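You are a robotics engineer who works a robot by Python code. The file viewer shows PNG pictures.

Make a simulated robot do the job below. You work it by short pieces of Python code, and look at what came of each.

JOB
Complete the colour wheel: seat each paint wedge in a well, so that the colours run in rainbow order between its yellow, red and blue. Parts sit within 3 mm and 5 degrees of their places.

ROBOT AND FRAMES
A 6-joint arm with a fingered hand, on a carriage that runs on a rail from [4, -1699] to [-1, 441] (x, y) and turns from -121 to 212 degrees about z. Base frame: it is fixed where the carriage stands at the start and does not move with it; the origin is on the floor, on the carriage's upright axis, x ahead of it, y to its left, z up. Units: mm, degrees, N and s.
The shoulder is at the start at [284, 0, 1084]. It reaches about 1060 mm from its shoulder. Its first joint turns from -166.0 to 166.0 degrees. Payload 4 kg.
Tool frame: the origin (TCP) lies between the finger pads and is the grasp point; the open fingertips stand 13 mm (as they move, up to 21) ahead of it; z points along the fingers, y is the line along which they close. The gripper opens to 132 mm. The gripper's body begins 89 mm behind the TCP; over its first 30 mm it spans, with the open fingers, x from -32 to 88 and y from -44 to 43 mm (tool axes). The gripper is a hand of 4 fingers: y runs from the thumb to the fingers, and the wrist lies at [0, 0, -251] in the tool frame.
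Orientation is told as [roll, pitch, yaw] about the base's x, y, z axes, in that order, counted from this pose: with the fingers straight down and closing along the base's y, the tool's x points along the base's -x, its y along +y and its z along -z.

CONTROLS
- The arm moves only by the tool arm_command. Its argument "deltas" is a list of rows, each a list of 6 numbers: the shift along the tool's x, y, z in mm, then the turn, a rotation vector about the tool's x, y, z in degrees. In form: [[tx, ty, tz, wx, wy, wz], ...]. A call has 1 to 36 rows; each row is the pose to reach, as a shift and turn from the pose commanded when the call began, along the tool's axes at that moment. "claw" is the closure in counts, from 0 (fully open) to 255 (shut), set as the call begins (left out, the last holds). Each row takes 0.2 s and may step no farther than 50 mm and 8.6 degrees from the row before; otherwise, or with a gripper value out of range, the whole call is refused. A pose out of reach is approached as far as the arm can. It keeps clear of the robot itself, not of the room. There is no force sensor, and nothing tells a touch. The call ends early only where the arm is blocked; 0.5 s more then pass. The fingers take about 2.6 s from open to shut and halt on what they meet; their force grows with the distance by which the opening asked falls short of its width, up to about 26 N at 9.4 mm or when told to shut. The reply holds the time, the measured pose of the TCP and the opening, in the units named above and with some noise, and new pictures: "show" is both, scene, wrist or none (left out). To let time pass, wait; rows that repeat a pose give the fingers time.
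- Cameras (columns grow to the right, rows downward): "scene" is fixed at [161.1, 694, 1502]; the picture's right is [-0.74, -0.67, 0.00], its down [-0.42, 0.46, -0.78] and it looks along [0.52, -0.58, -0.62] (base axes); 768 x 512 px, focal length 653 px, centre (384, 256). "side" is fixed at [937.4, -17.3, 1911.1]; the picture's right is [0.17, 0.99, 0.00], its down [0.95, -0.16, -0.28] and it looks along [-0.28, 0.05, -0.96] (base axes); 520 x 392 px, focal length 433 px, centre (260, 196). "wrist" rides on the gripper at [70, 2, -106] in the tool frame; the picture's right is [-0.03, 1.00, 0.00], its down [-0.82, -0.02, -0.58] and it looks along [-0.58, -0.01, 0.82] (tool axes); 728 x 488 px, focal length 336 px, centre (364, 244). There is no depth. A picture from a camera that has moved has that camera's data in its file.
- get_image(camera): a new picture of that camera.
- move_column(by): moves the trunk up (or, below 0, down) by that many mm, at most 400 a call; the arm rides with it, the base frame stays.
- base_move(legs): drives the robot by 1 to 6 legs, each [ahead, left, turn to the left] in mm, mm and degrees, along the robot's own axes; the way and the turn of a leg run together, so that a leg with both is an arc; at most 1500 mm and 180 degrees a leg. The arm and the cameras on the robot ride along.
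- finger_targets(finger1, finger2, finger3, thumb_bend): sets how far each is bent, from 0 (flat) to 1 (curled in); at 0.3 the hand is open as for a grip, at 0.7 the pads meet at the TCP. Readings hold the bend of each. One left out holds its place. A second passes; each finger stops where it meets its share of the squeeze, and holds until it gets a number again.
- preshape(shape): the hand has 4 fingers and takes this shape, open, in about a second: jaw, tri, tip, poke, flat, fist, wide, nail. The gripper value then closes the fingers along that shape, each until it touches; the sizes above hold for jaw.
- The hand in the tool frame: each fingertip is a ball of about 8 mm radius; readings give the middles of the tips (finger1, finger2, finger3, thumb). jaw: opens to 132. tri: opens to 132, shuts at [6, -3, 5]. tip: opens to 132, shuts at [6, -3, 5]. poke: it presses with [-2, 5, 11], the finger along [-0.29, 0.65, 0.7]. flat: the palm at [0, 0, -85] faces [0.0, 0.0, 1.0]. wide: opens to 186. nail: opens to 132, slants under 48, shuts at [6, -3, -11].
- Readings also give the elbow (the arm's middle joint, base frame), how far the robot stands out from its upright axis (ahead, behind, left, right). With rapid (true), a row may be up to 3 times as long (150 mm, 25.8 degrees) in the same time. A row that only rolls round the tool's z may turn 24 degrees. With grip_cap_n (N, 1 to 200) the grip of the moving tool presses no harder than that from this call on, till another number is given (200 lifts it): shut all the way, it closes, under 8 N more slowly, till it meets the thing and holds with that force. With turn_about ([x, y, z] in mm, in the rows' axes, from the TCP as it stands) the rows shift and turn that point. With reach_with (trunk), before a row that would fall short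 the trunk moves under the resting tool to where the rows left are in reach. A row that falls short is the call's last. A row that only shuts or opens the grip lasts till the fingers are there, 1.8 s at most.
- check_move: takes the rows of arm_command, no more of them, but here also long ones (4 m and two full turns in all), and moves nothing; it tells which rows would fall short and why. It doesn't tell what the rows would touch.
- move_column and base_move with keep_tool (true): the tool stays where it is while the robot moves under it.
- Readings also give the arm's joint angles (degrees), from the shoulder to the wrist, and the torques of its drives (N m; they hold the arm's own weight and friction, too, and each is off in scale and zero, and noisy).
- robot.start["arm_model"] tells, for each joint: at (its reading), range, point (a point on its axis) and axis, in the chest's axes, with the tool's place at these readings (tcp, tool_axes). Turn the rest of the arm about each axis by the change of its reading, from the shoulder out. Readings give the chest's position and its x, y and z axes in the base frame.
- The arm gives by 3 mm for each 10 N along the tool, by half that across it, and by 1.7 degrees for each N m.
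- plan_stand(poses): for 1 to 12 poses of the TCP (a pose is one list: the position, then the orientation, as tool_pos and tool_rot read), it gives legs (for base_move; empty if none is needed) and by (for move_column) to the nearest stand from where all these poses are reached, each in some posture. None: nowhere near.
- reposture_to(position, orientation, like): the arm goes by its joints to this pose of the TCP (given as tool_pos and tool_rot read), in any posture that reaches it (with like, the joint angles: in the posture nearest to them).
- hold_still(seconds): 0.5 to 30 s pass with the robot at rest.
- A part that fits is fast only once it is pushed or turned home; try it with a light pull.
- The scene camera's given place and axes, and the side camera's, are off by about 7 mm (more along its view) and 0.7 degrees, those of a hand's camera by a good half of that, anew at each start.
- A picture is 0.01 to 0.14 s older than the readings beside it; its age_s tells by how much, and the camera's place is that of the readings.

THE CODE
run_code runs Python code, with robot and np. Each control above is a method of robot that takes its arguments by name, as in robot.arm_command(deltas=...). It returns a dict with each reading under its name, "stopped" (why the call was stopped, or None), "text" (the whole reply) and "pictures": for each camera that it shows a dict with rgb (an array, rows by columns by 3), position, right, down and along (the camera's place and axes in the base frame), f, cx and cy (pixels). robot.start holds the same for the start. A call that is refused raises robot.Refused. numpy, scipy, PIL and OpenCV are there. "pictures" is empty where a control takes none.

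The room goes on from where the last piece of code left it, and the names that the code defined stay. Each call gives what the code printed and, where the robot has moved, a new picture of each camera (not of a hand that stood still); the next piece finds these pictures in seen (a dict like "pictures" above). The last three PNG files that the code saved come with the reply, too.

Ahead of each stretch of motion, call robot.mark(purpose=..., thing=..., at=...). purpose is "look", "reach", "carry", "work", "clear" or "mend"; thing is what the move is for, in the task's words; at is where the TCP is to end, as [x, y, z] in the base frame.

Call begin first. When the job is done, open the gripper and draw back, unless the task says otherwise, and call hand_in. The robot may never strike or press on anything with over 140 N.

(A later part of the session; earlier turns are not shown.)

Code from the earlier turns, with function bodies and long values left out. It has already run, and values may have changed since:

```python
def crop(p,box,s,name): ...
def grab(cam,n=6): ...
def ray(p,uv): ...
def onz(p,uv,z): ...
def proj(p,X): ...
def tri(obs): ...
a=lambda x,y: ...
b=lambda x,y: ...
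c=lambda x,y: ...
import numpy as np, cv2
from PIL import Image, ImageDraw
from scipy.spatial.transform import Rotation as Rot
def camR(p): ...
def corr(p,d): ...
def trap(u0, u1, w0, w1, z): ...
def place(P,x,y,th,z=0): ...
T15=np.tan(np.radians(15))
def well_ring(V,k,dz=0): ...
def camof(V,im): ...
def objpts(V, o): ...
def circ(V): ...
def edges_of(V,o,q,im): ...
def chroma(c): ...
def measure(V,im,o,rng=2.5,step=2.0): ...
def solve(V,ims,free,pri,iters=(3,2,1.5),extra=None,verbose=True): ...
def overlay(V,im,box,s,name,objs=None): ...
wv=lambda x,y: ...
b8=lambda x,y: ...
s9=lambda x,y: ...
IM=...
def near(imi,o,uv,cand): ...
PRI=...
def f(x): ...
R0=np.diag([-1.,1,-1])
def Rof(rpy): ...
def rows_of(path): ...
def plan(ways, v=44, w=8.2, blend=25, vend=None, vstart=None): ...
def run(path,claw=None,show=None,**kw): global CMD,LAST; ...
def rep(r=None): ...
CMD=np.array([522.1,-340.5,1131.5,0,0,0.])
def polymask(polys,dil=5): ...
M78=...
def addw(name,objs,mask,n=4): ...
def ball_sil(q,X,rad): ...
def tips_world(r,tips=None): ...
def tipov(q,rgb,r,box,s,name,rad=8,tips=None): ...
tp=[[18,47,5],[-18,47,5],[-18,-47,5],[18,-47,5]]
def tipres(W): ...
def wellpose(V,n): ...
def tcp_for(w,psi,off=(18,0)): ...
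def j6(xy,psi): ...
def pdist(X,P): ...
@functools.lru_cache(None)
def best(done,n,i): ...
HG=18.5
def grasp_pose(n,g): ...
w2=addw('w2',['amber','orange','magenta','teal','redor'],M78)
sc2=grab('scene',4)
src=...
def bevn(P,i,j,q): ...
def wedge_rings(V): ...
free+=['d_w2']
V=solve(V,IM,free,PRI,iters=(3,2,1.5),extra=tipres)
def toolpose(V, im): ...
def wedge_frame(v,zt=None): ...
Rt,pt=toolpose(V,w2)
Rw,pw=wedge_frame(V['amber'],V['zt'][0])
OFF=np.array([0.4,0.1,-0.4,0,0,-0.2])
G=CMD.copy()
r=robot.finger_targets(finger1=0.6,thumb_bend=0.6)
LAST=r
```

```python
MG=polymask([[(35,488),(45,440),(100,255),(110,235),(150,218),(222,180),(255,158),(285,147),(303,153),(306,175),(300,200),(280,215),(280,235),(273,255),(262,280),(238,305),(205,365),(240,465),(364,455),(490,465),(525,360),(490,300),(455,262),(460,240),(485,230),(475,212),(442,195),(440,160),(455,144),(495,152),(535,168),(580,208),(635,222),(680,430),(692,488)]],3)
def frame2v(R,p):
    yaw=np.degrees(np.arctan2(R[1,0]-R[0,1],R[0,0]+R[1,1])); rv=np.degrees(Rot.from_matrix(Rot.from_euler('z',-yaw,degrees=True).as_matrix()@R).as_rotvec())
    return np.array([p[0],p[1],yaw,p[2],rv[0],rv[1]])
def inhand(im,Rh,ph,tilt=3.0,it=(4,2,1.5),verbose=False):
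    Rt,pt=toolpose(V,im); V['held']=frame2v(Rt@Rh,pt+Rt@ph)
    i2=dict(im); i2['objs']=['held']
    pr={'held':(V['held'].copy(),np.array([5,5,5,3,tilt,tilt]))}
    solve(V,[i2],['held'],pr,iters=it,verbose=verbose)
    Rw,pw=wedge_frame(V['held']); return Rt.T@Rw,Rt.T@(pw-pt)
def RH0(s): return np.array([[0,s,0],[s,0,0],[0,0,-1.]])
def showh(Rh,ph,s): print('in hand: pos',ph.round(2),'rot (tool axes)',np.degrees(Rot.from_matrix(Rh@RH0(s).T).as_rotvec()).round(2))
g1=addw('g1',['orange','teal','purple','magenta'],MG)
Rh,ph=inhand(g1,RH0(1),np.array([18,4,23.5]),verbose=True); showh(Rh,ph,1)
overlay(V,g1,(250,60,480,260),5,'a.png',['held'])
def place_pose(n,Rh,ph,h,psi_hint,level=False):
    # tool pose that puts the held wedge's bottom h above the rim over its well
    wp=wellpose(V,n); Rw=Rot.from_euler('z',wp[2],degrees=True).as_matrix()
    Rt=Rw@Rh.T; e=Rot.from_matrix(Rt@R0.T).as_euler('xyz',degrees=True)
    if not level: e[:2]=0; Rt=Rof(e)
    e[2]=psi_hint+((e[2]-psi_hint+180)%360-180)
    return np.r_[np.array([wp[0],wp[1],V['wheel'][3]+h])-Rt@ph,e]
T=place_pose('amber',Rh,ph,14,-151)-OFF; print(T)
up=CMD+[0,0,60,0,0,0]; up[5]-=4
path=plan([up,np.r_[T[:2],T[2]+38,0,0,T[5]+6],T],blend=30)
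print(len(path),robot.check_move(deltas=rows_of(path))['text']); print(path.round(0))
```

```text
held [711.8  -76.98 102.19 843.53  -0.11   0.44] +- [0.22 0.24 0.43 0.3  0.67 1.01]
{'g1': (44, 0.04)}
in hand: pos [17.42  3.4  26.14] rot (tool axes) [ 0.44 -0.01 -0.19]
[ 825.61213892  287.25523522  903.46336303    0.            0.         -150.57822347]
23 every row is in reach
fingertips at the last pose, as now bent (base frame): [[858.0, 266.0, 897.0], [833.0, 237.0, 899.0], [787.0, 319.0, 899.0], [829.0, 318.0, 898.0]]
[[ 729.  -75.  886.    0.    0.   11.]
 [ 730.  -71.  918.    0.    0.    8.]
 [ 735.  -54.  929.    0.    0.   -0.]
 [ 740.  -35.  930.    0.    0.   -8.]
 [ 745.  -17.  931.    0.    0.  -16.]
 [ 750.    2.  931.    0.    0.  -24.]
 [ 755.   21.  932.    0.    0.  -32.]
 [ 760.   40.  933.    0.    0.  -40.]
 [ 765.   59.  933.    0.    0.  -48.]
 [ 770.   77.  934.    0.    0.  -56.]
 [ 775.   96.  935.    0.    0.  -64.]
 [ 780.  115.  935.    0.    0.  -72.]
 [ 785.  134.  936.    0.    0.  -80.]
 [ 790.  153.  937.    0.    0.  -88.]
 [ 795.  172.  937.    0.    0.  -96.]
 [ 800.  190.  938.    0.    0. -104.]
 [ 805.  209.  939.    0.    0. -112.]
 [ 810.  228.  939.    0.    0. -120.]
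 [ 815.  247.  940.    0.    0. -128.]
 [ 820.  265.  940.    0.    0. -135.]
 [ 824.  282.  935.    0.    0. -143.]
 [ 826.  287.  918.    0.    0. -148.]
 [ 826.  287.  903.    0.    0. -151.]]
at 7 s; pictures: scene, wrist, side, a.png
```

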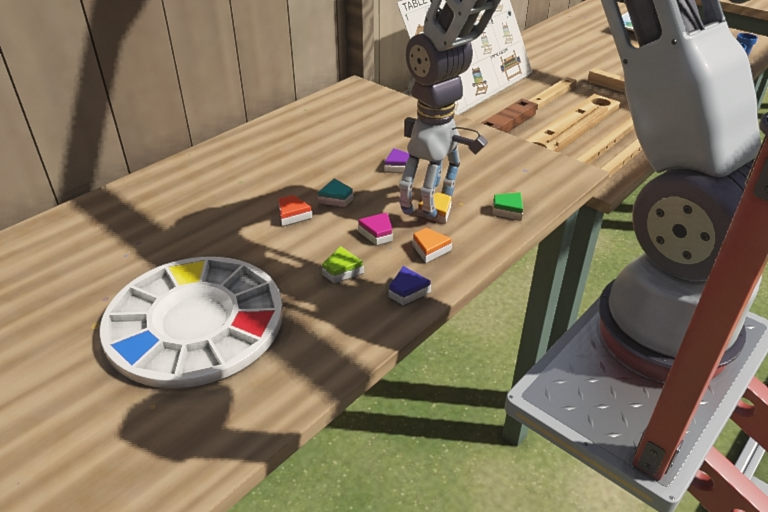

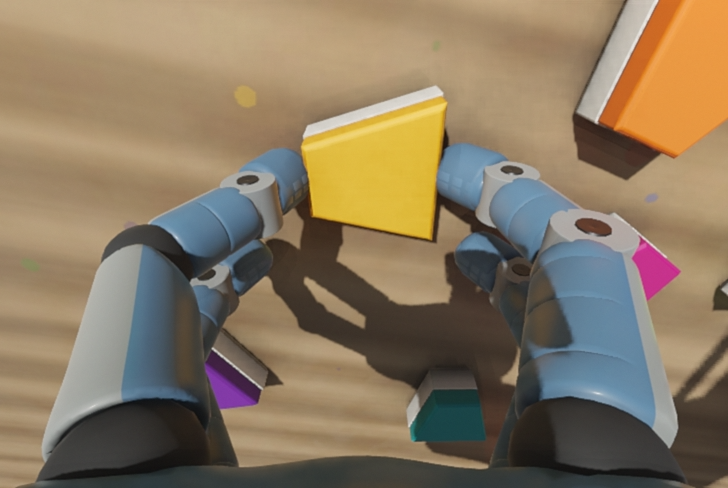

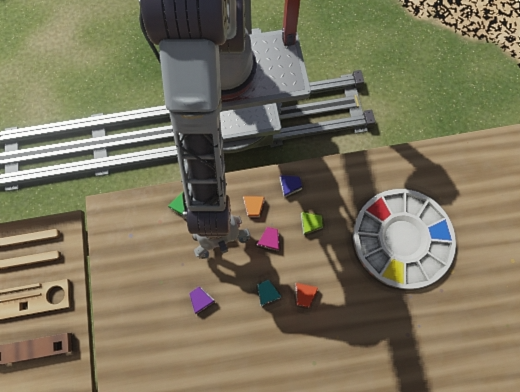

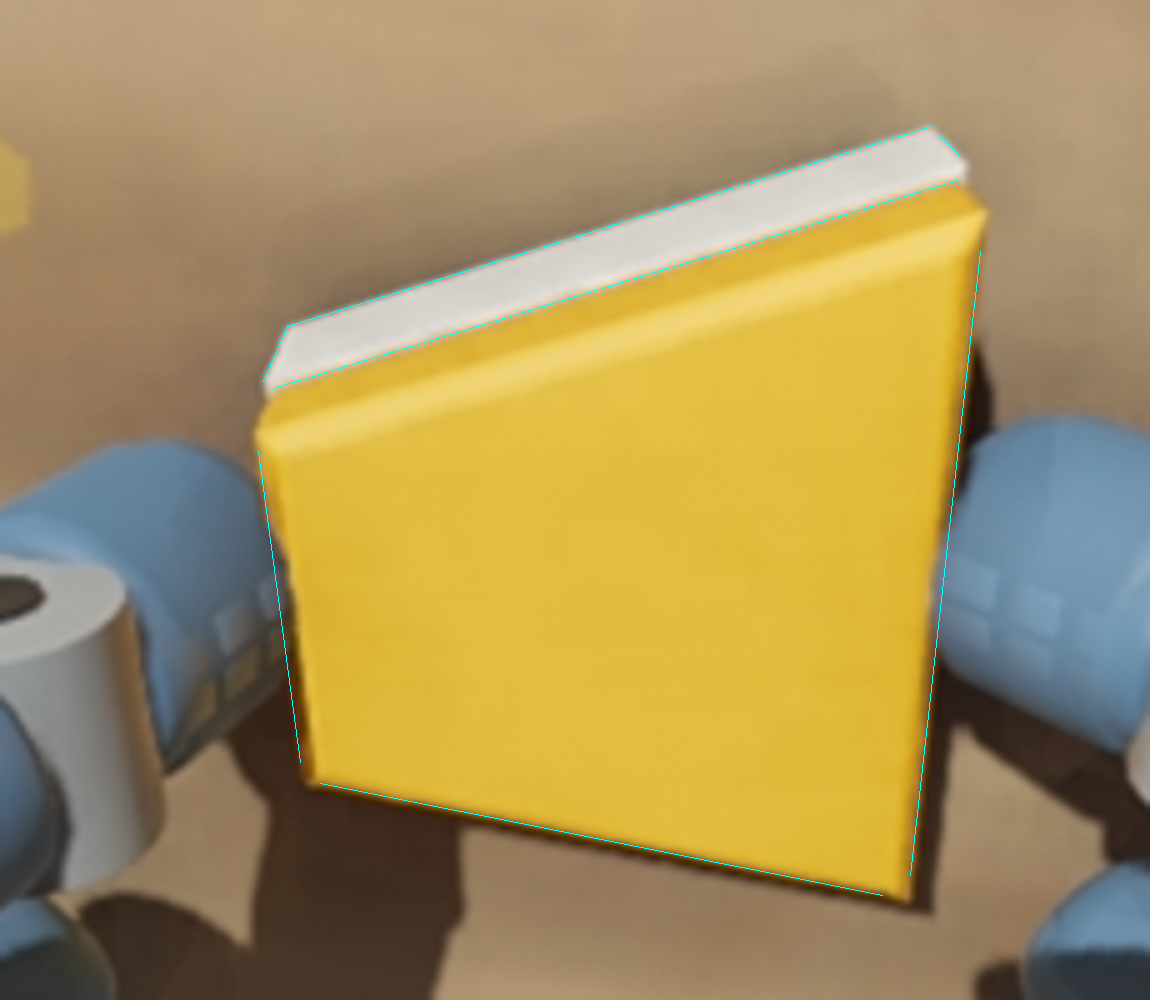

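```python
robot.mark(purpose='carry',thing='yellow-orange paint wedge',at=(T[:3]-[0,0,24]).round().tolist())
r=run(path); rep()
h1=addw('h1',['wheel'],MG)
overlay(V,h1,(0,0,728,488),1.7,'a.png',['wheel'])
```

```text
t 11.8 cmd [ 825.6  287.3  903.5    0.     0.  -150.6] err [-0.8 -0.9  0.4  0.  -0.1  0.4] open 43.5 bend [0.53, 0.47, 0.47, 0.6] 
 tips [[18.0, 36.9, 6.6], [-18.1, 46.7, 5.2], [-17.4, -46.9, 4.8], [18.4, -23.5, 5.4]] 
 q [-27.9, 40.8, 0.0, 91.4, 0.0, 47.9, 88.2] tq [-0.14, -26.46, 0.17, -7.44, 0.06, -0.1, -0.12]
at 12 s; pictures: scene, wrist, side, a.png
```

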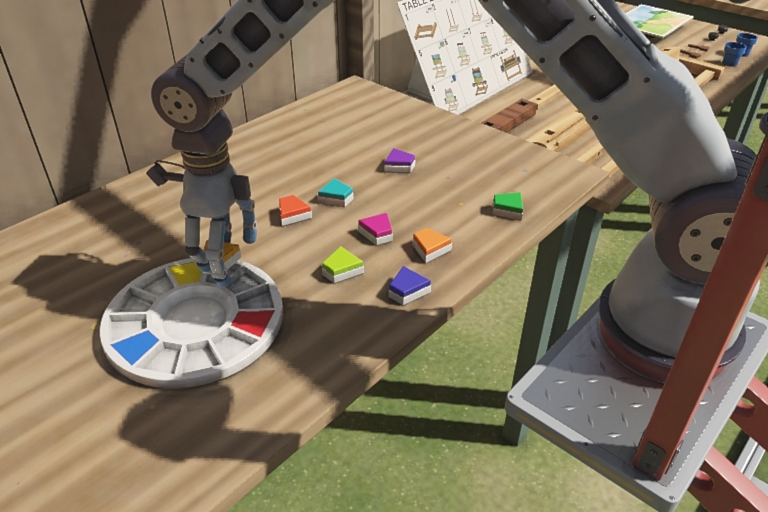

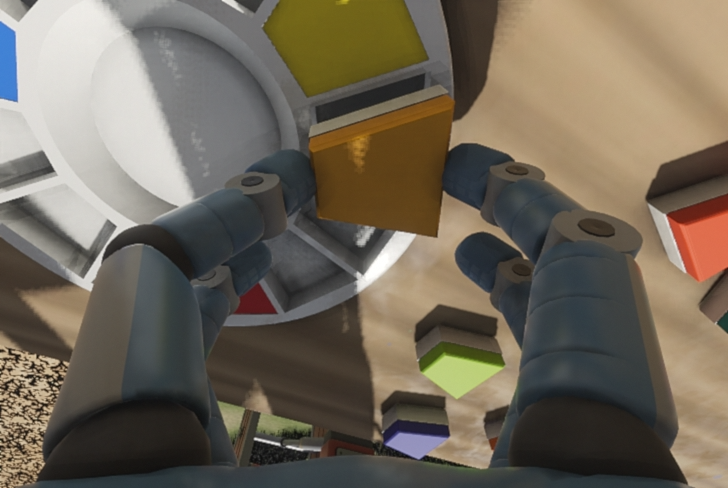

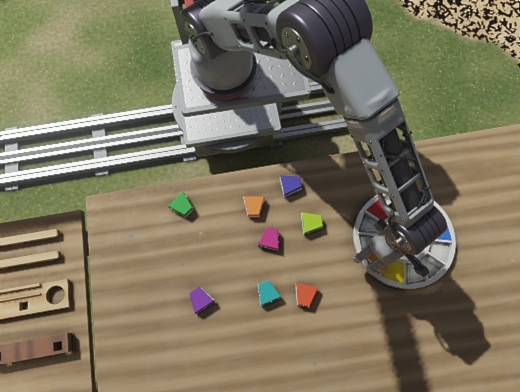

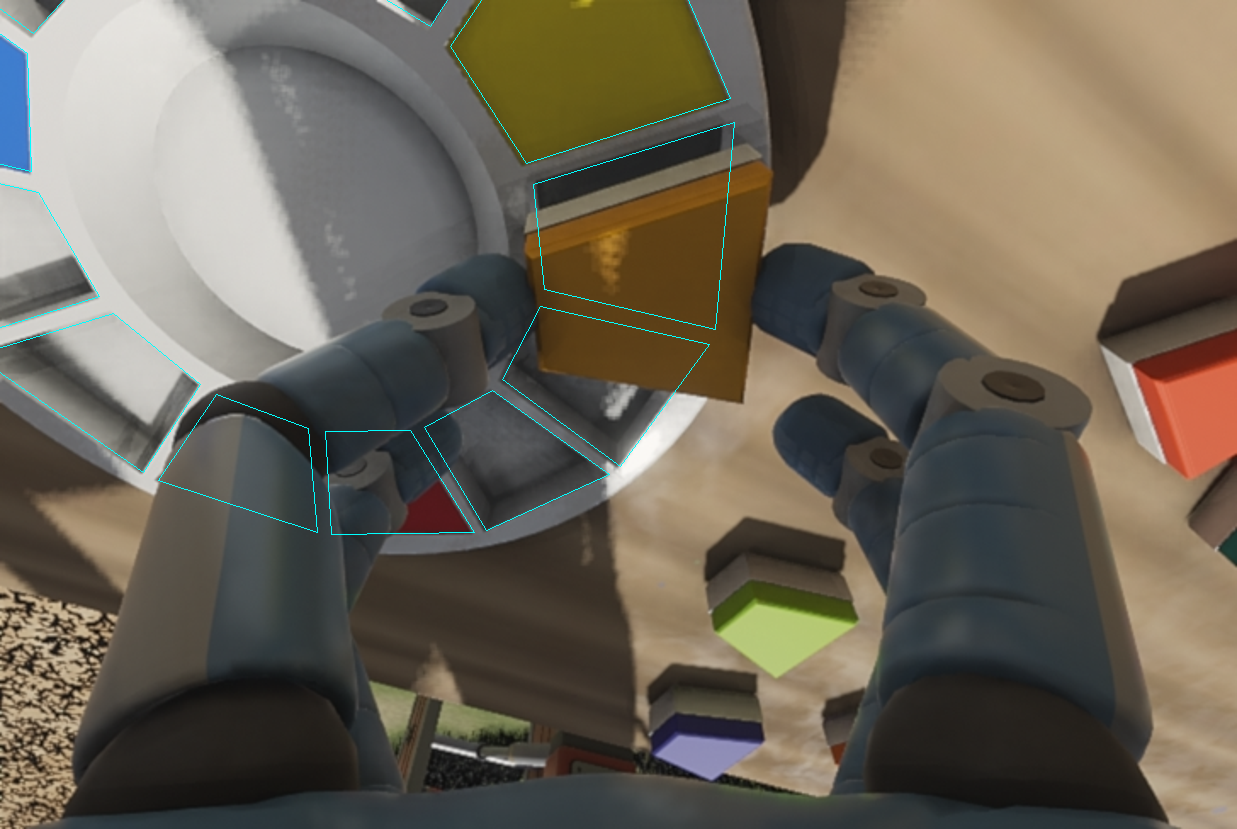

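```python
def well_ring(V,k,dz=0):
    x,y,th,z=V['wheel']; r0,r1,hw,R=V['wg'][:4]
    if k%4==0: e=V['fx'][0]; r0+=e; r1-=e; hw+=e; dz=dz+V['fx'][1]
    g=hw/np.cos(np.radians(15))
    return place(trap(r0,r1,r0*T15-g,r1*T15-g,dz),x,y,th+30*k,z)
V['fx']=np.zeros(2); PRI['fx']=(np.zeros(2),np.array([1,.5]))
def hullmask(im,objs,dil=3):
    q=camof(V,im); m=np.zeros(im['p']['rgb'].shape[:2],np.uint8)
    for o in objs:
        P=objpts(V,o); P=np.r_[P,P[8:12]+(P[4:8]-P[:4])*(V['wd'][3]/V['wd'][2]-1)]
        if (((P-q['position'])@q['along'])<20).any(): continue
        cv2.fillPoly(m,[cv2.convexHull(proj(q,P).astype(np.int32))],1)
    return cv2.dilate(m,np.ones((2*dil+1,2*dil+1),np.uint8))
MG2=np.roll(MG,5,1)|MG
MH=np.roll(MG,5,1); MH[:215,285:470]=0; MH[150:205,295:322]=1; MH[150:195,436:460]=1
h1['mask']=MH
Rh,ph=inhand(h1,Rh,ph+[0,2.5,-1],verbose=True); showh(Rh,ph,1)
h1['mask']=MG2|hullmask(h1,['held']); h1['objs']=['wheel','lime','indigo','redor']
IM.append(h1); free+=['d_h1','fx']
V=solve(V,IM,free,PRI,iters=(3,2,1.5),extra=tipres)
def offs(n,im,Rh,ph):
    Rt,pt=toolpose(V,im); v=frame2v(Rt@Rh,pt+Rt@ph); wp=wellpose(V,n); a=np.radians(wp[2]); d=v[:2]-wp[:2]
    print('off radial %.2f tangential %.2f yaw %.2f height %.2f tilt %s'%(d@[np.cos(a),np.sin(a)],d@[-np.sin(a),np.cos(a)],(v[2]-wp[2]+180)%360-180,v[3]-V['wheel'][3],v[4:].round(2)))
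    V['held']=v
offs('amber',h1,Rh,ph)
h1b=dict(h1); h1b['p']=dict(h1['p']); h1b['p']['rgb']=(255*(h1['p']['rgb']/255.)**0.6).astype(np.uint8)
overlay(V,h1b,(240,20,500,300),4,'a.png',['held','wheel']); crop(h1b['p'],(240,20,500,300),4,'b.png')
```

```text
held [841.64 291.32 -59.85 879.87  -1.8    2.62] +- [0.26 0.29 0.57 0.4  0.69 1.39]
{'h1': (41, 0.12)}
in hand: pos [17.1  4.1 24. ] rot (tool axes) [ 2.61 -1.71 -0.36]
zt [843.81] +- [0.82]
wd [48.83 20.51 13.46 24.3   0.72  0.27  1.77] +- [0.17 0.09 0.22 0.44 0.1  0.   0.79]
wheel [799.72 369.12  89.4  862.9 ] +- [0.66 0.64 0.12 0.81]
wg [ 62.06 111.63   2.2  115.  ] +- [0.2  0.26 0.09 9.  ]
scene [ 5.91  3.92  4.79 -0.07  0.26 -0.03] +- [2.53 1.59 1.91 0.08 0.13 0.08]
side [ 0.83  1.2  -1.37  0.15  0.1   0.29] +- [3.77 4.06 2.16 0.22 0.2  0.13]
wrist [-0.29  3.03 -1.71 -0.1   0.26 -0.13] +- [0.37 0.54 0.62 0.09 0.1  0.11]
lime [723.49 153.63 -94.79] +- [0.45 0.48 0.59]
green [ 624.63 -159.9  -143.63] +- [0.61 0.48 0.91]
teal [870.11  12.44  11.89] +- [0.56 0.48 0.56]
indigo [616.57 121.83 -88.57] +- [0.54 0.59 0.8 ]
purple [ 858.13 -147.4    23.32] +- [0.75 0.55 1.01]
magenta [743.26  43.15 -23.37] +- [0.62 0.54 1.42]
redor [894.67 100.13 157.92] +- [0.48 0.57 0.5 ]
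orange [657.82  16.71 169.4 ] +- [0.42 0.41 0.34]
amber [712.45 -79.33 102.33] +- [0.47 0.38 0.29]
d_w0 [ 0.15  0.02 -0.18 -0.01  0.03  0.04] +- [0.47 0.47 0.47 0.08 0.08 0.08]
d_w1 [-0.29 -0.18 -0.39 -0.02  0.   -0.03] +- [0.37 0.37 0.33 0.08 0.08 0.07]
d_w2 [ 0.25  0.14  0.58 -0.04  0.03 -0.03] +- [0.36 0.35 0.34 0.08 0.1  0.09]
d_h1 [ 0.11  0.05 -0.03  0.07  0.    0.01] +- [0.47 0.45 0.42 0.08 0.09 0.08]
fx [ 0.19 -0.07] +- [0.11 0.18]
{'sc0': (745, 0.16), 'sd0': (370, 0.16), 'w0': (168, 0.17), 'w1': (250, 0.11), 'w2': (136, 0.13), 'h1': (305, 0.23)}
off radial 1.63 tangential -1.54 yaw 0.76 height 16.97 tilt [-1.74  2.61]
at 12 s; pictures: a.png, b.png
```

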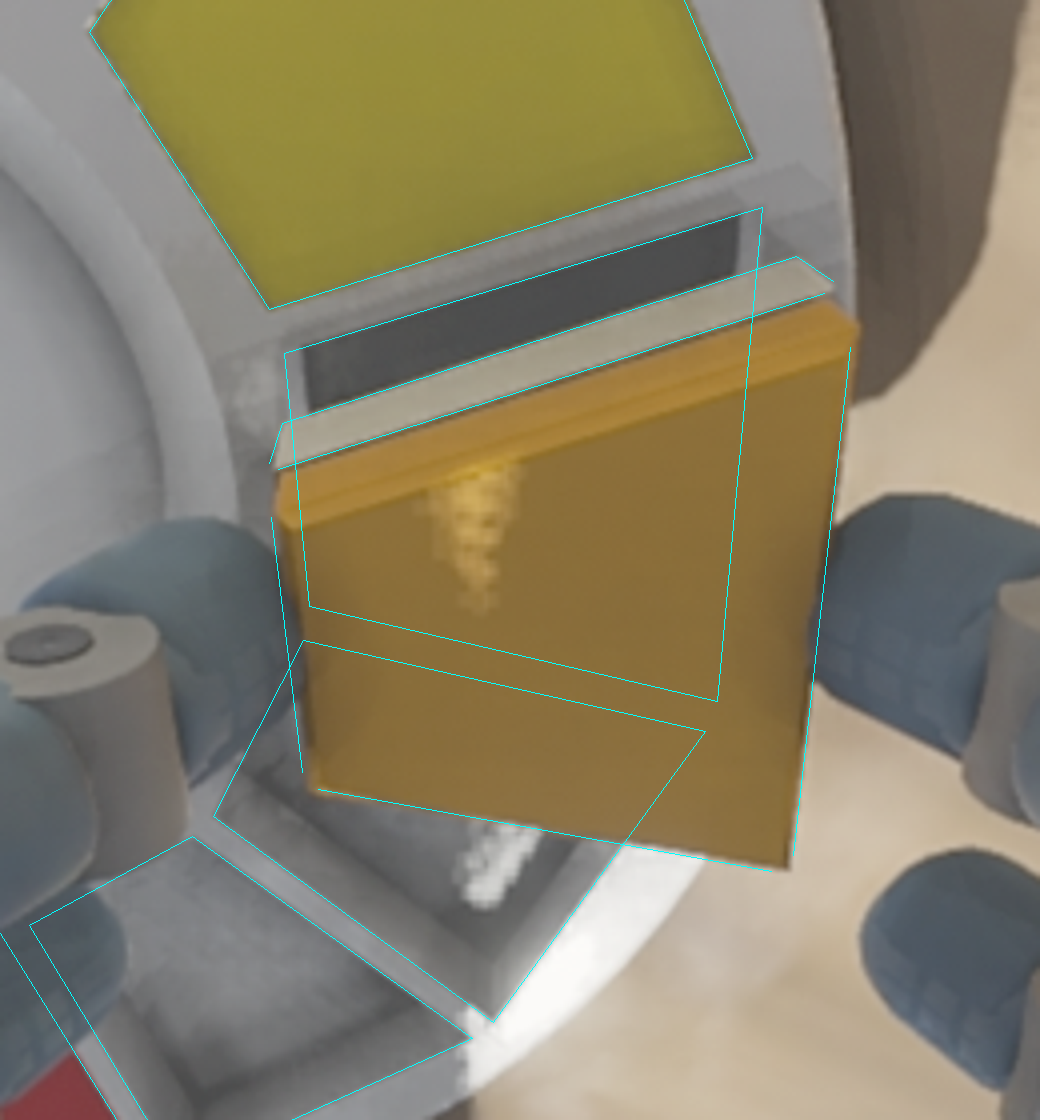

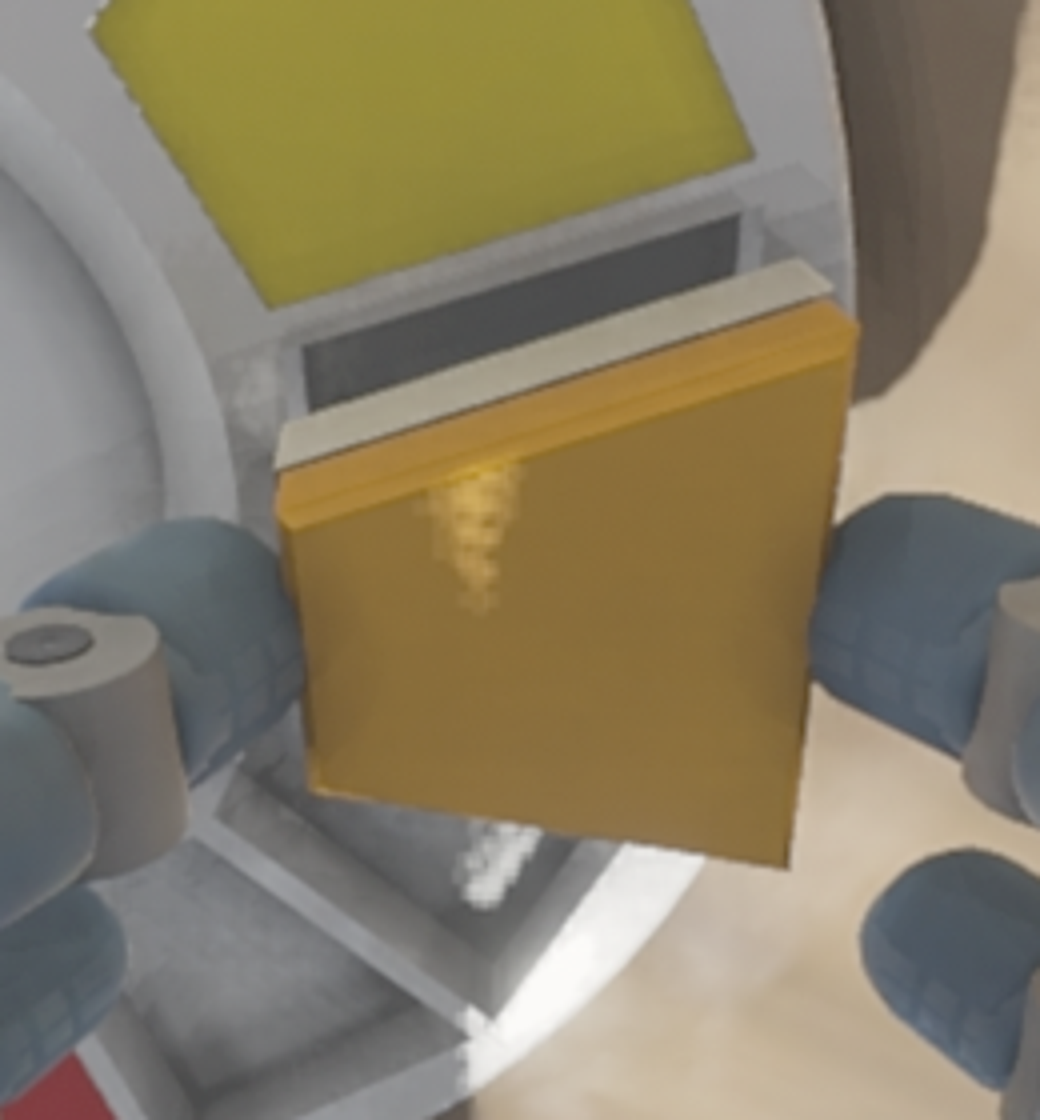

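```python
def enh(rgb,box,s,name,lo=None,hi=None):
    a_=rgb[box[1]:box[3],box[0]:box[2]].astype(float); lo=np.percentile(a_,2) if lo is None else lo; hi=np.percentile(a_,98) if hi is None else hi
    a_=np.clip((a_-lo)/(hi-lo),0,1)*255
    I=Image.fromarray(a_.astype(np.uint8)); I=I.resize((int(I.width*s),int(I.height*s)),Image.BICUBIC); I.save(name); return I
h1['p']=grab('wrist',12)
enh(h1['p']['rgb'],(285,55,465,150),7,'a.png',25,130)
enh(h1['p']['rgb'],(0,0,140,290),4,'b.png')
sc3=grab('scene',6); enh(sc3['rgb'],(160,215,290,315),9,'c.png')
```

```text
at 12 s; pictures: a.png, b.png, c.png
```

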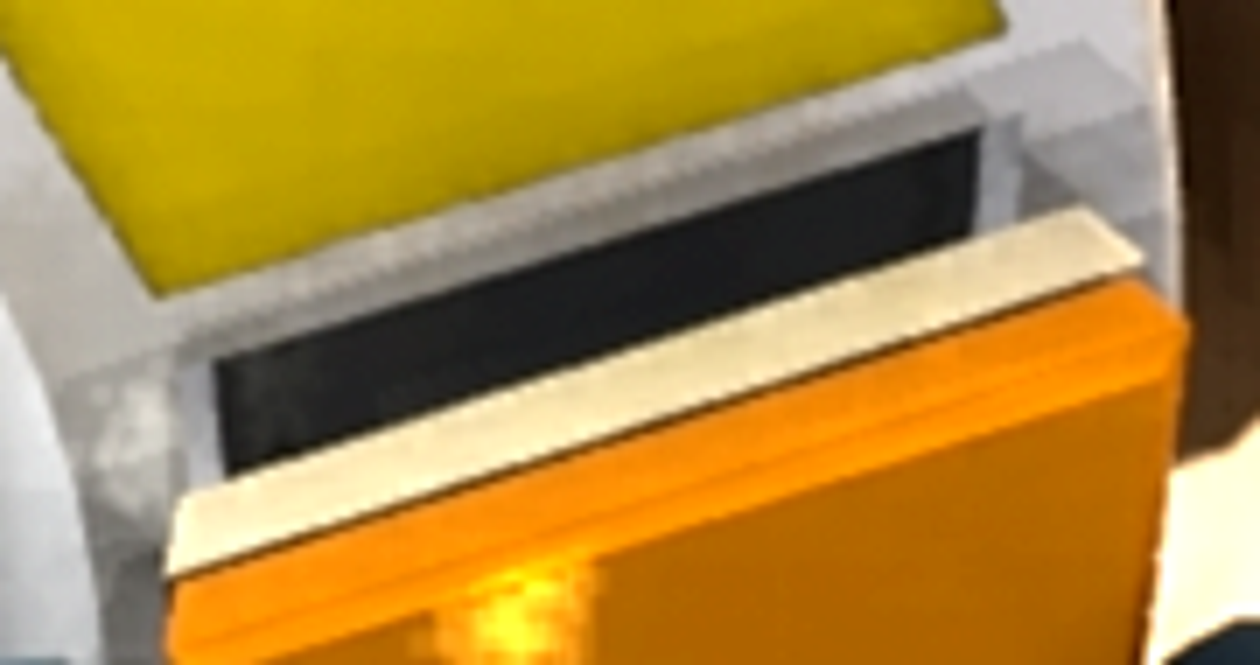

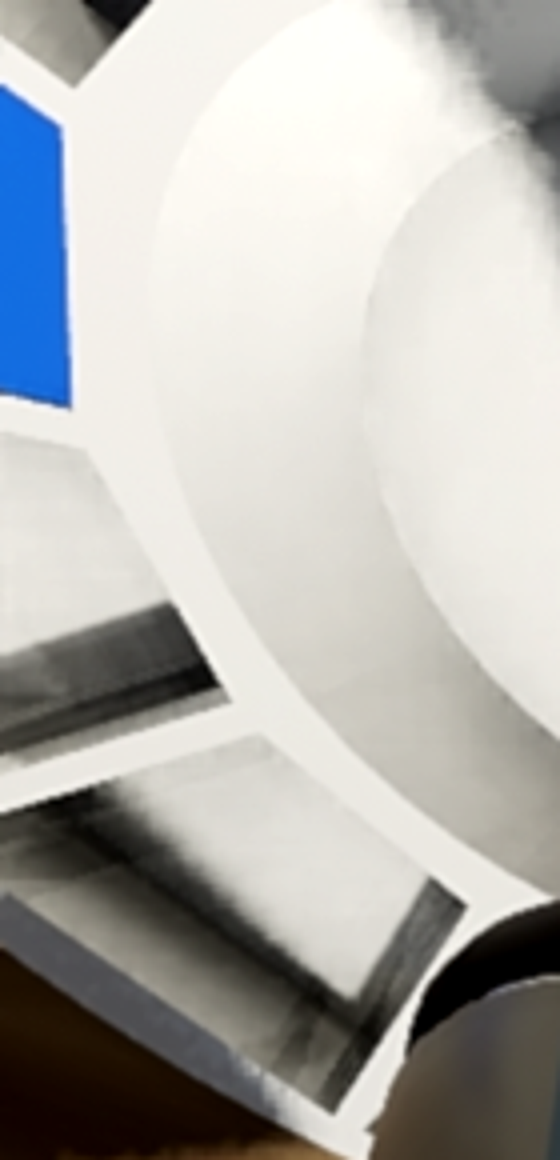

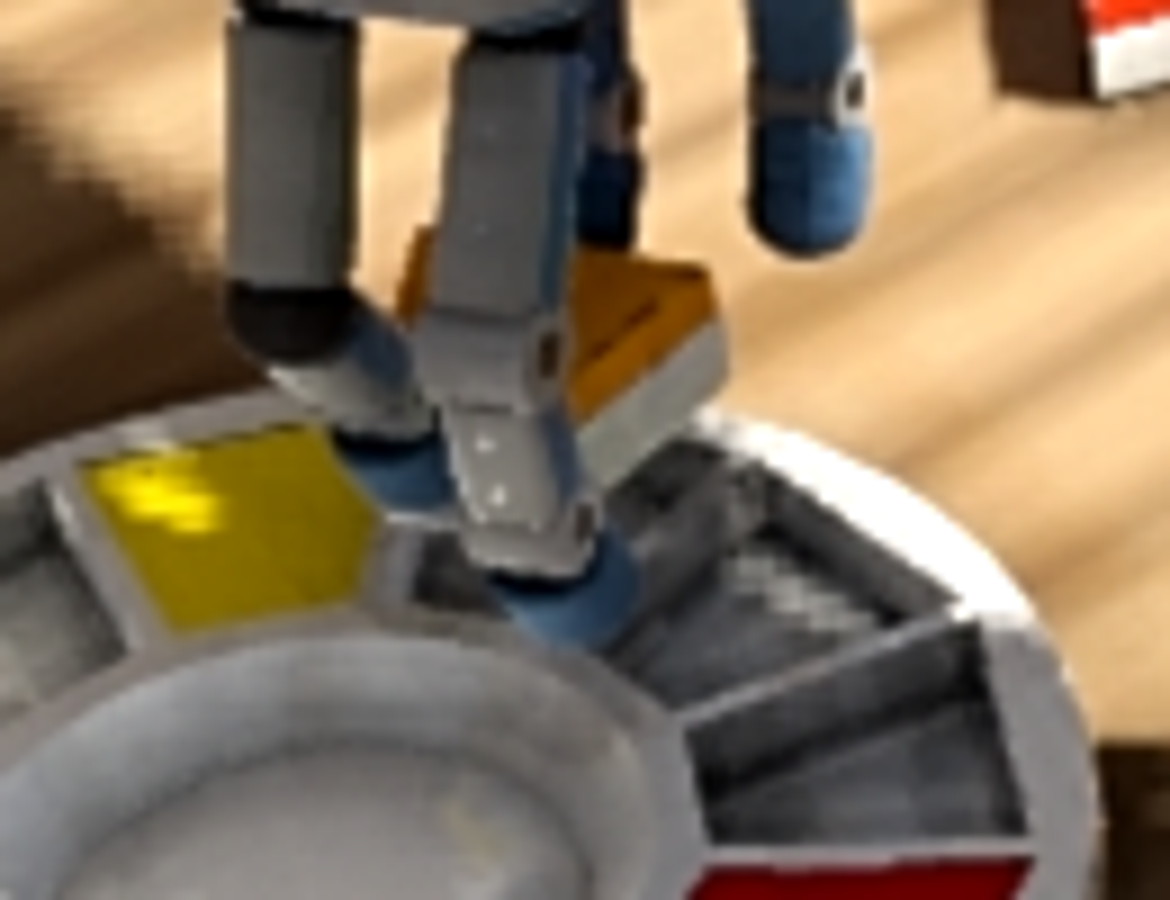

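```python
src=open('lib2.py').read()
src=src.replace("elif vis[j]<-0.08: E.append((12+j,12+k,1.0,'top'))","""elif vis[j]<-0.08:
            n=np.cross(P[12+k]-P[12+j],P[12+j]-C); n*=np.sign(n@(P[12+j]-P[:4].mean(0)))
            b_=16 if n@(P[16+j]-P[12+j])>0 else 12
            E.append((b_+j,b_+k,1.0,'top'))""")
src=src.replace("N=int(np.clip(l*0.7/step,2,10))","N=int(np.clip(l*0.7/step,2,14))").replace("np.linspace(0.18,0.82,N)","np.linspace(0.18 if l<40 else 0.08,0.82 if l<40 else 0.92,N)")
src+='''
def bevn(P,i,j,q): return np.zeros(3)
def wedge_rings(V):
    L,wm,hb,H,e,sl,bv=V['wd']; k=np.sqrt(1+sl*sl)
    ring=lambda e,z: trap(-L/2+e,L/2-e,wm-e*k-sl*(L/2-e),wm-e*k+sl*(L/2-e),z)
    return np.stack([ring(0,0),ring(0,hb),ring(e,hb),ring(e,H-bv),ring(e+bv,H)])
'''
open('lib2.py','w').write(src); exec(src)
V['wd'][6]=1.8; PRI['wd'][0][6]=1.8; PRI['wd'][1][6]=0.5
V=solve(V,IM,free,PRI,iters=(2,1.5),extra=tipres)
def nomask(im): 
    i=dict(im); i.pop('mask',None); return i
Rh,ph=inhand(nomask(g1),RH0(1),np.array([18,4,26]),verbose=True); showh(Rh,ph,1)
Rh,ph=inhand(nomask(h1),Rh,ph+[0,1.5,-1.5],verbose=True); showh(Rh,ph,1)
offs('amber',h1,Rh,ph)
h1b['p']['rgb']=(255*(h1['p']['rgb']/255.)**0.6).astype(np.uint8)
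overlay(V,h1b,(280,40,480,260),5,'a.png',['held','wheel'])
overlay(V,{'p':sc3,'cam':'scene'},(160,215,290,315),9,'c.png',['held'])
overlay(V,h1b,(0,0,300,300),3.6,'b.png',['wheel'])
```

```text
zt [843.84] +- [0.81]
wd [48.79 20.52 13.39 24.68  0.73  0.27  1.69] +- [0.16 0.08 0.19 0.35 0.08 0.   0.39]
wheel [799.8  369.08  89.4  862.89] +- [0.65 0.63 0.12 0.8 ]
wg [ 62.05 111.68   2.17 115.  ] +- [0.18 0.25 0.07 9.  ]
scene [ 6.4   3.82  4.77 -0.07  0.24 -0.03] +- [2.46 1.55 1.88 0.08 0.13 0.08]
side [ 1.13  1.33 -1.64  0.15  0.08  0.29] +- [3.57 4.05 2.09 0.22 0.19 0.12]
wrist [-0.26  2.96 -1.73 -0.13  0.25 -0.15] +- [0.36 0.54 0.62 0.08 0.1  0.11]
lime [723.48 153.54 -94.81] +- [0.43 0.47 0.46]
green [ 624.73 -159.95 -143.54] +- [0.59 0.46 0.76]
teal [870.2   12.47  11.98] +- [0.54 0.46 0.48]
indigo [616.6  121.71 -88.69] +- [0.52 0.57 0.7 ]
purple [ 858.41 -147.35   23.14] +- [0.72 0.53 0.79]
magenta [743.34  43.13 -23.64] +- [0.62 0.53 1.28]
redor [894.76 100.2  158.18] +- [0.46 0.53 0.36]
orange [657.86  16.68 169.47] +- [0.41 0.4  0.25]
amber [712.47 -79.37 102.38] +- [0.46 0.37 0.21]
d_w0 [ 0.17  0.03 -0.2  -0.01  0.03  0.03] +- [0.47 0.47 0.47 0.08 0.08 0.08]
d_w1 [-0.32 -0.14 -0.41 -0.01  0.01 -0.03] +- [0.37 0.36 0.32 0.08 0.08 0.07]
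d_w2 [ 0.26  0.12  0.56 -0.05  0.02 -0.03] +- [0.35 0.35 0.34 0.08 0.1  0.08]
d_h1 [0.12 0.01 0.02 0.07 0.02 0.01] +- [0.46 0.45 0.41 0.08 0.09 0.08]
fx [ 0.13 -0.06] +- [0.09 0.15]
{'sc0': (795, 0.17), 'sd0': (385, 0.17), 'w0': (203, 0.17), 'w1': (324, 0.11), 'w2': (178, 0.15), 'h1': (410, 0.19)}
held [711.91 -76.93 102.36 843.13  -0.09   0.38] +- [0.19 0.21 0.28 0.25 0.55 0.75]
{'g1': (68, 0.07)}
in hand: pos [17.3   3.43 26.54] rot (tool axes) [ 0.38  0.01 -0.36]
held [841.64 291.44 -60.41 879.6   -2.03   4.24] +- [0.24 0.27 0.33 0.33 0.62 1.04]
{'h1': (70, 0.23)}
in hand: pos [17.02  3.82 24.2 ] rot (tool axes) [ 4.27 -1.99  0.21]
off radial 1.32 tangential -1.67 yaw 0.19 height 16.71 tilt [-2.03  4.24]
at 12 s; pictures: a.png, c.png, b.png
```

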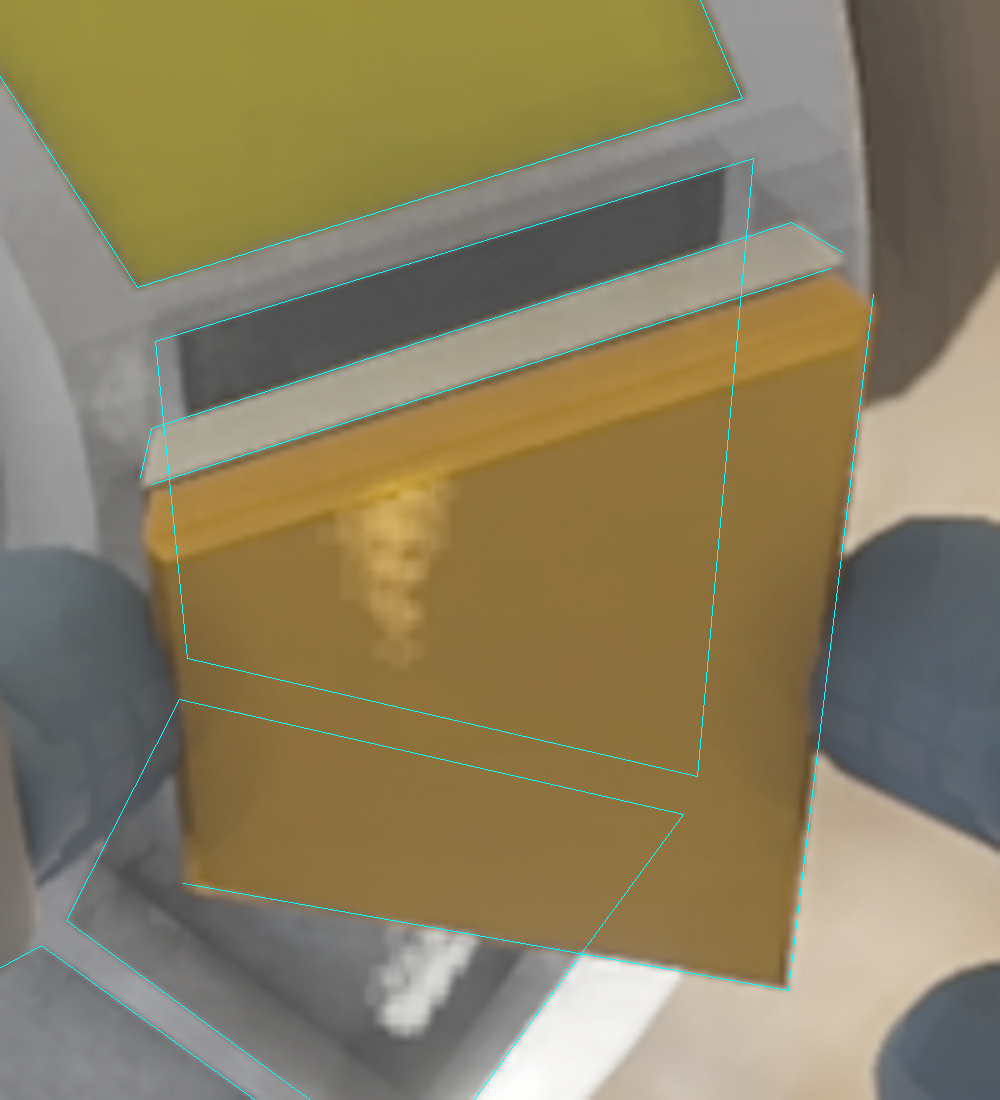

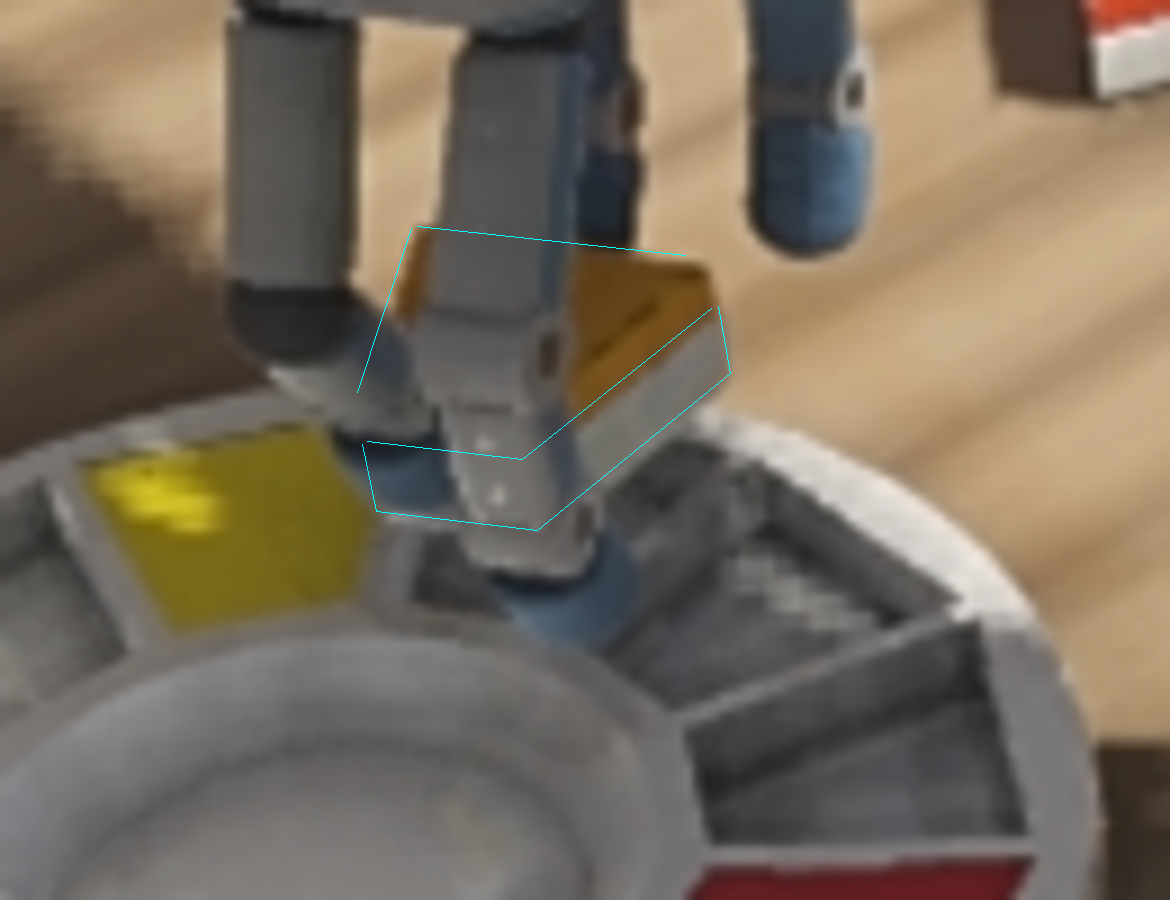

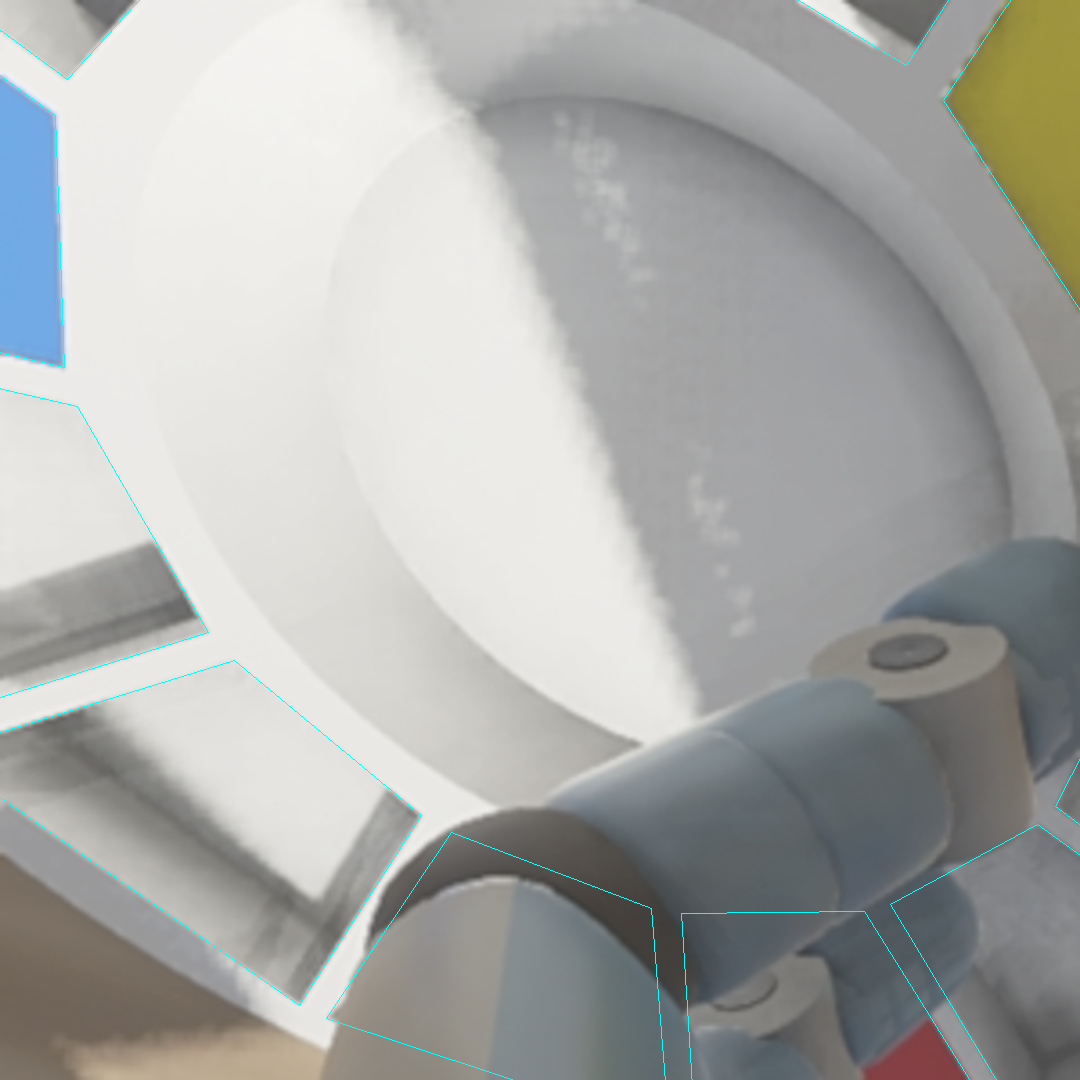

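```python
src=open('lib2.py').read()
src=src.replace("""            E.append((8+j,8+k,1.0,'mid'))
        elif vis[j]<-0.08:""","""        if vis[j]>0.01:
            E.append((8+j,8+k,1.0,'mid'))
        else:""")
src=src.replace("+ (0.35*np.linalg.norm(g,axis=1))","+ ((0.2 if kind!='mid' else 0)*np.linalg.norm(g,axis=1))")
src=src.replace("if vis[j]*vis[j-1]<0 and","if vis[j]*vis[j-1]<0 and max(vis[j],vis[j-1])>0.15 and")
src=src.replace("m[k]<9:","m[k]<5:").replace("m[k]/25","m[k]/15")
open('lib2.py','w').write(src); exec(src)
V=solve(V,IM,free,PRI,iters=(2,1.5),extra=tipres)
Rh,ph=inhand(nomask(g1),RH0(1),np.array([18,4,26]),verbose=True); showh(Rh,ph,1)
Rh,ph=inhand(nomask(h1),Rh,ph+[0,1.5,-1.5],it=(4,3,2,1.5),verbose=True); showh(Rh,ph,1)
offs('amber',h1,Rh,ph)
overlay(V,h1b,(280,40,480,260),5,'a.png',['held','wheel'])
overlay(V,{'p':sc3,'cam':'scene'},(160,215,290,315),9,'c.png',['held'])
```

```text
zt [843.82] +- [0.8]
wd [48.76 20.51 13.92 24.84  0.73  0.27  1.72] +- [0.16 0.08 0.18 0.34 0.07 0.   0.37]
wheel [799.77 369.09  89.37 862.85] +- [0.64 0.63 0.12 0.8 ]
wg [ 61.99 111.65   2.15 115.  ] +- [0.18 0.25 0.07 9.  ]
scene [ 6.68  3.95  4.75 -0.07  0.22 -0.01] +- [2.36 1.56 1.87 0.08 0.12 0.08]
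side [ 0.19  1.12 -0.61  0.15  0.15  0.34] +- [3.33 3.98 1.91 0.21 0.17 0.11]
wrist [-0.34  2.99 -1.73 -0.12  0.28 -0.14] +- [0.36 0.53 0.62 0.08 0.1  0.1 ]
lime [723.39 153.69 -94.8 ] +- [0.42 0.46 0.44]
green [ 624.63 -159.97 -143.57] +- [0.59 0.47 0.77]
teal [869.95  12.61  12.05] +- [0.5  0.44 0.4 ]
indigo [616.45 121.81 -88.59] +- [0.52 0.56 0.73]
purple [ 858.09 -147.04   23.04] +- [0.67 0.55 0.9 ]
magenta [743.37  43.11 -23.39] +- [0.57 0.5  1.22]
redor [894.55 100.21 158.13] +- [0.45 0.51 0.37]
orange [657.78  16.7  169.54] +- [0.4  0.4  0.23]
amber [712.44 -79.33 102.39] +- [0.45 0.37 0.21]
d_w0 [ 0.15 -0.   -0.19 -0.    0.02  0.03] +- [0.47 0.47 0.47 0.08 0.08 0.08]
d_w1 [-0.32 -0.1  -0.42 -0.01  0.02 -0.04] +- [0.36 0.36 0.33 0.07 0.08 0.07]
d_w2 [ 0.28  0.18  0.48 -0.04  0.04 -0.03] +- [0.35 0.34 0.33 0.08 0.09 0.08]
d_h1 [ 0.1  -0.05  0.09  0.05 -0.01  0.03] +- [0.46 0.45 0.41 0.08 0.09 0.08]
fx [ 0.19 -0.11] +- [0.09 0.14]
{'sc0': (802, 0.18), 'sd0': (487, 0.16), 'w0': (209, 0.21), 'w1': (355, 0.12), 'w2': (213, 0.17), 'h1': (423, 0.19)}
held [711.96 -76.97 102.32 843.03  -0.34   0.44] +- [0.2  0.22 0.28 0.25 0.55 0.78]
{'g1': (69, 0.07)}
in hand: pos [17.26  3.38 26.64] rot (tool axes) [ 0.44 -0.25 -0.32]
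held [841.64 291.37 -60.26 879.05  -0.46   3.97] +- [0.21 0.21 0.29 0.26 0.55 0.81]
{'h1': (70, 0.12)}
in hand: pos [17.04  3.95 24.68] rot (tool axes) [ 3.98 -0.4   0.03]
off radial 1.44 tangential -1.63 yaw 0.37 height 16.19 tilt [-0.46  3.97]
at 12 s; pictures: a.png, c.png
```

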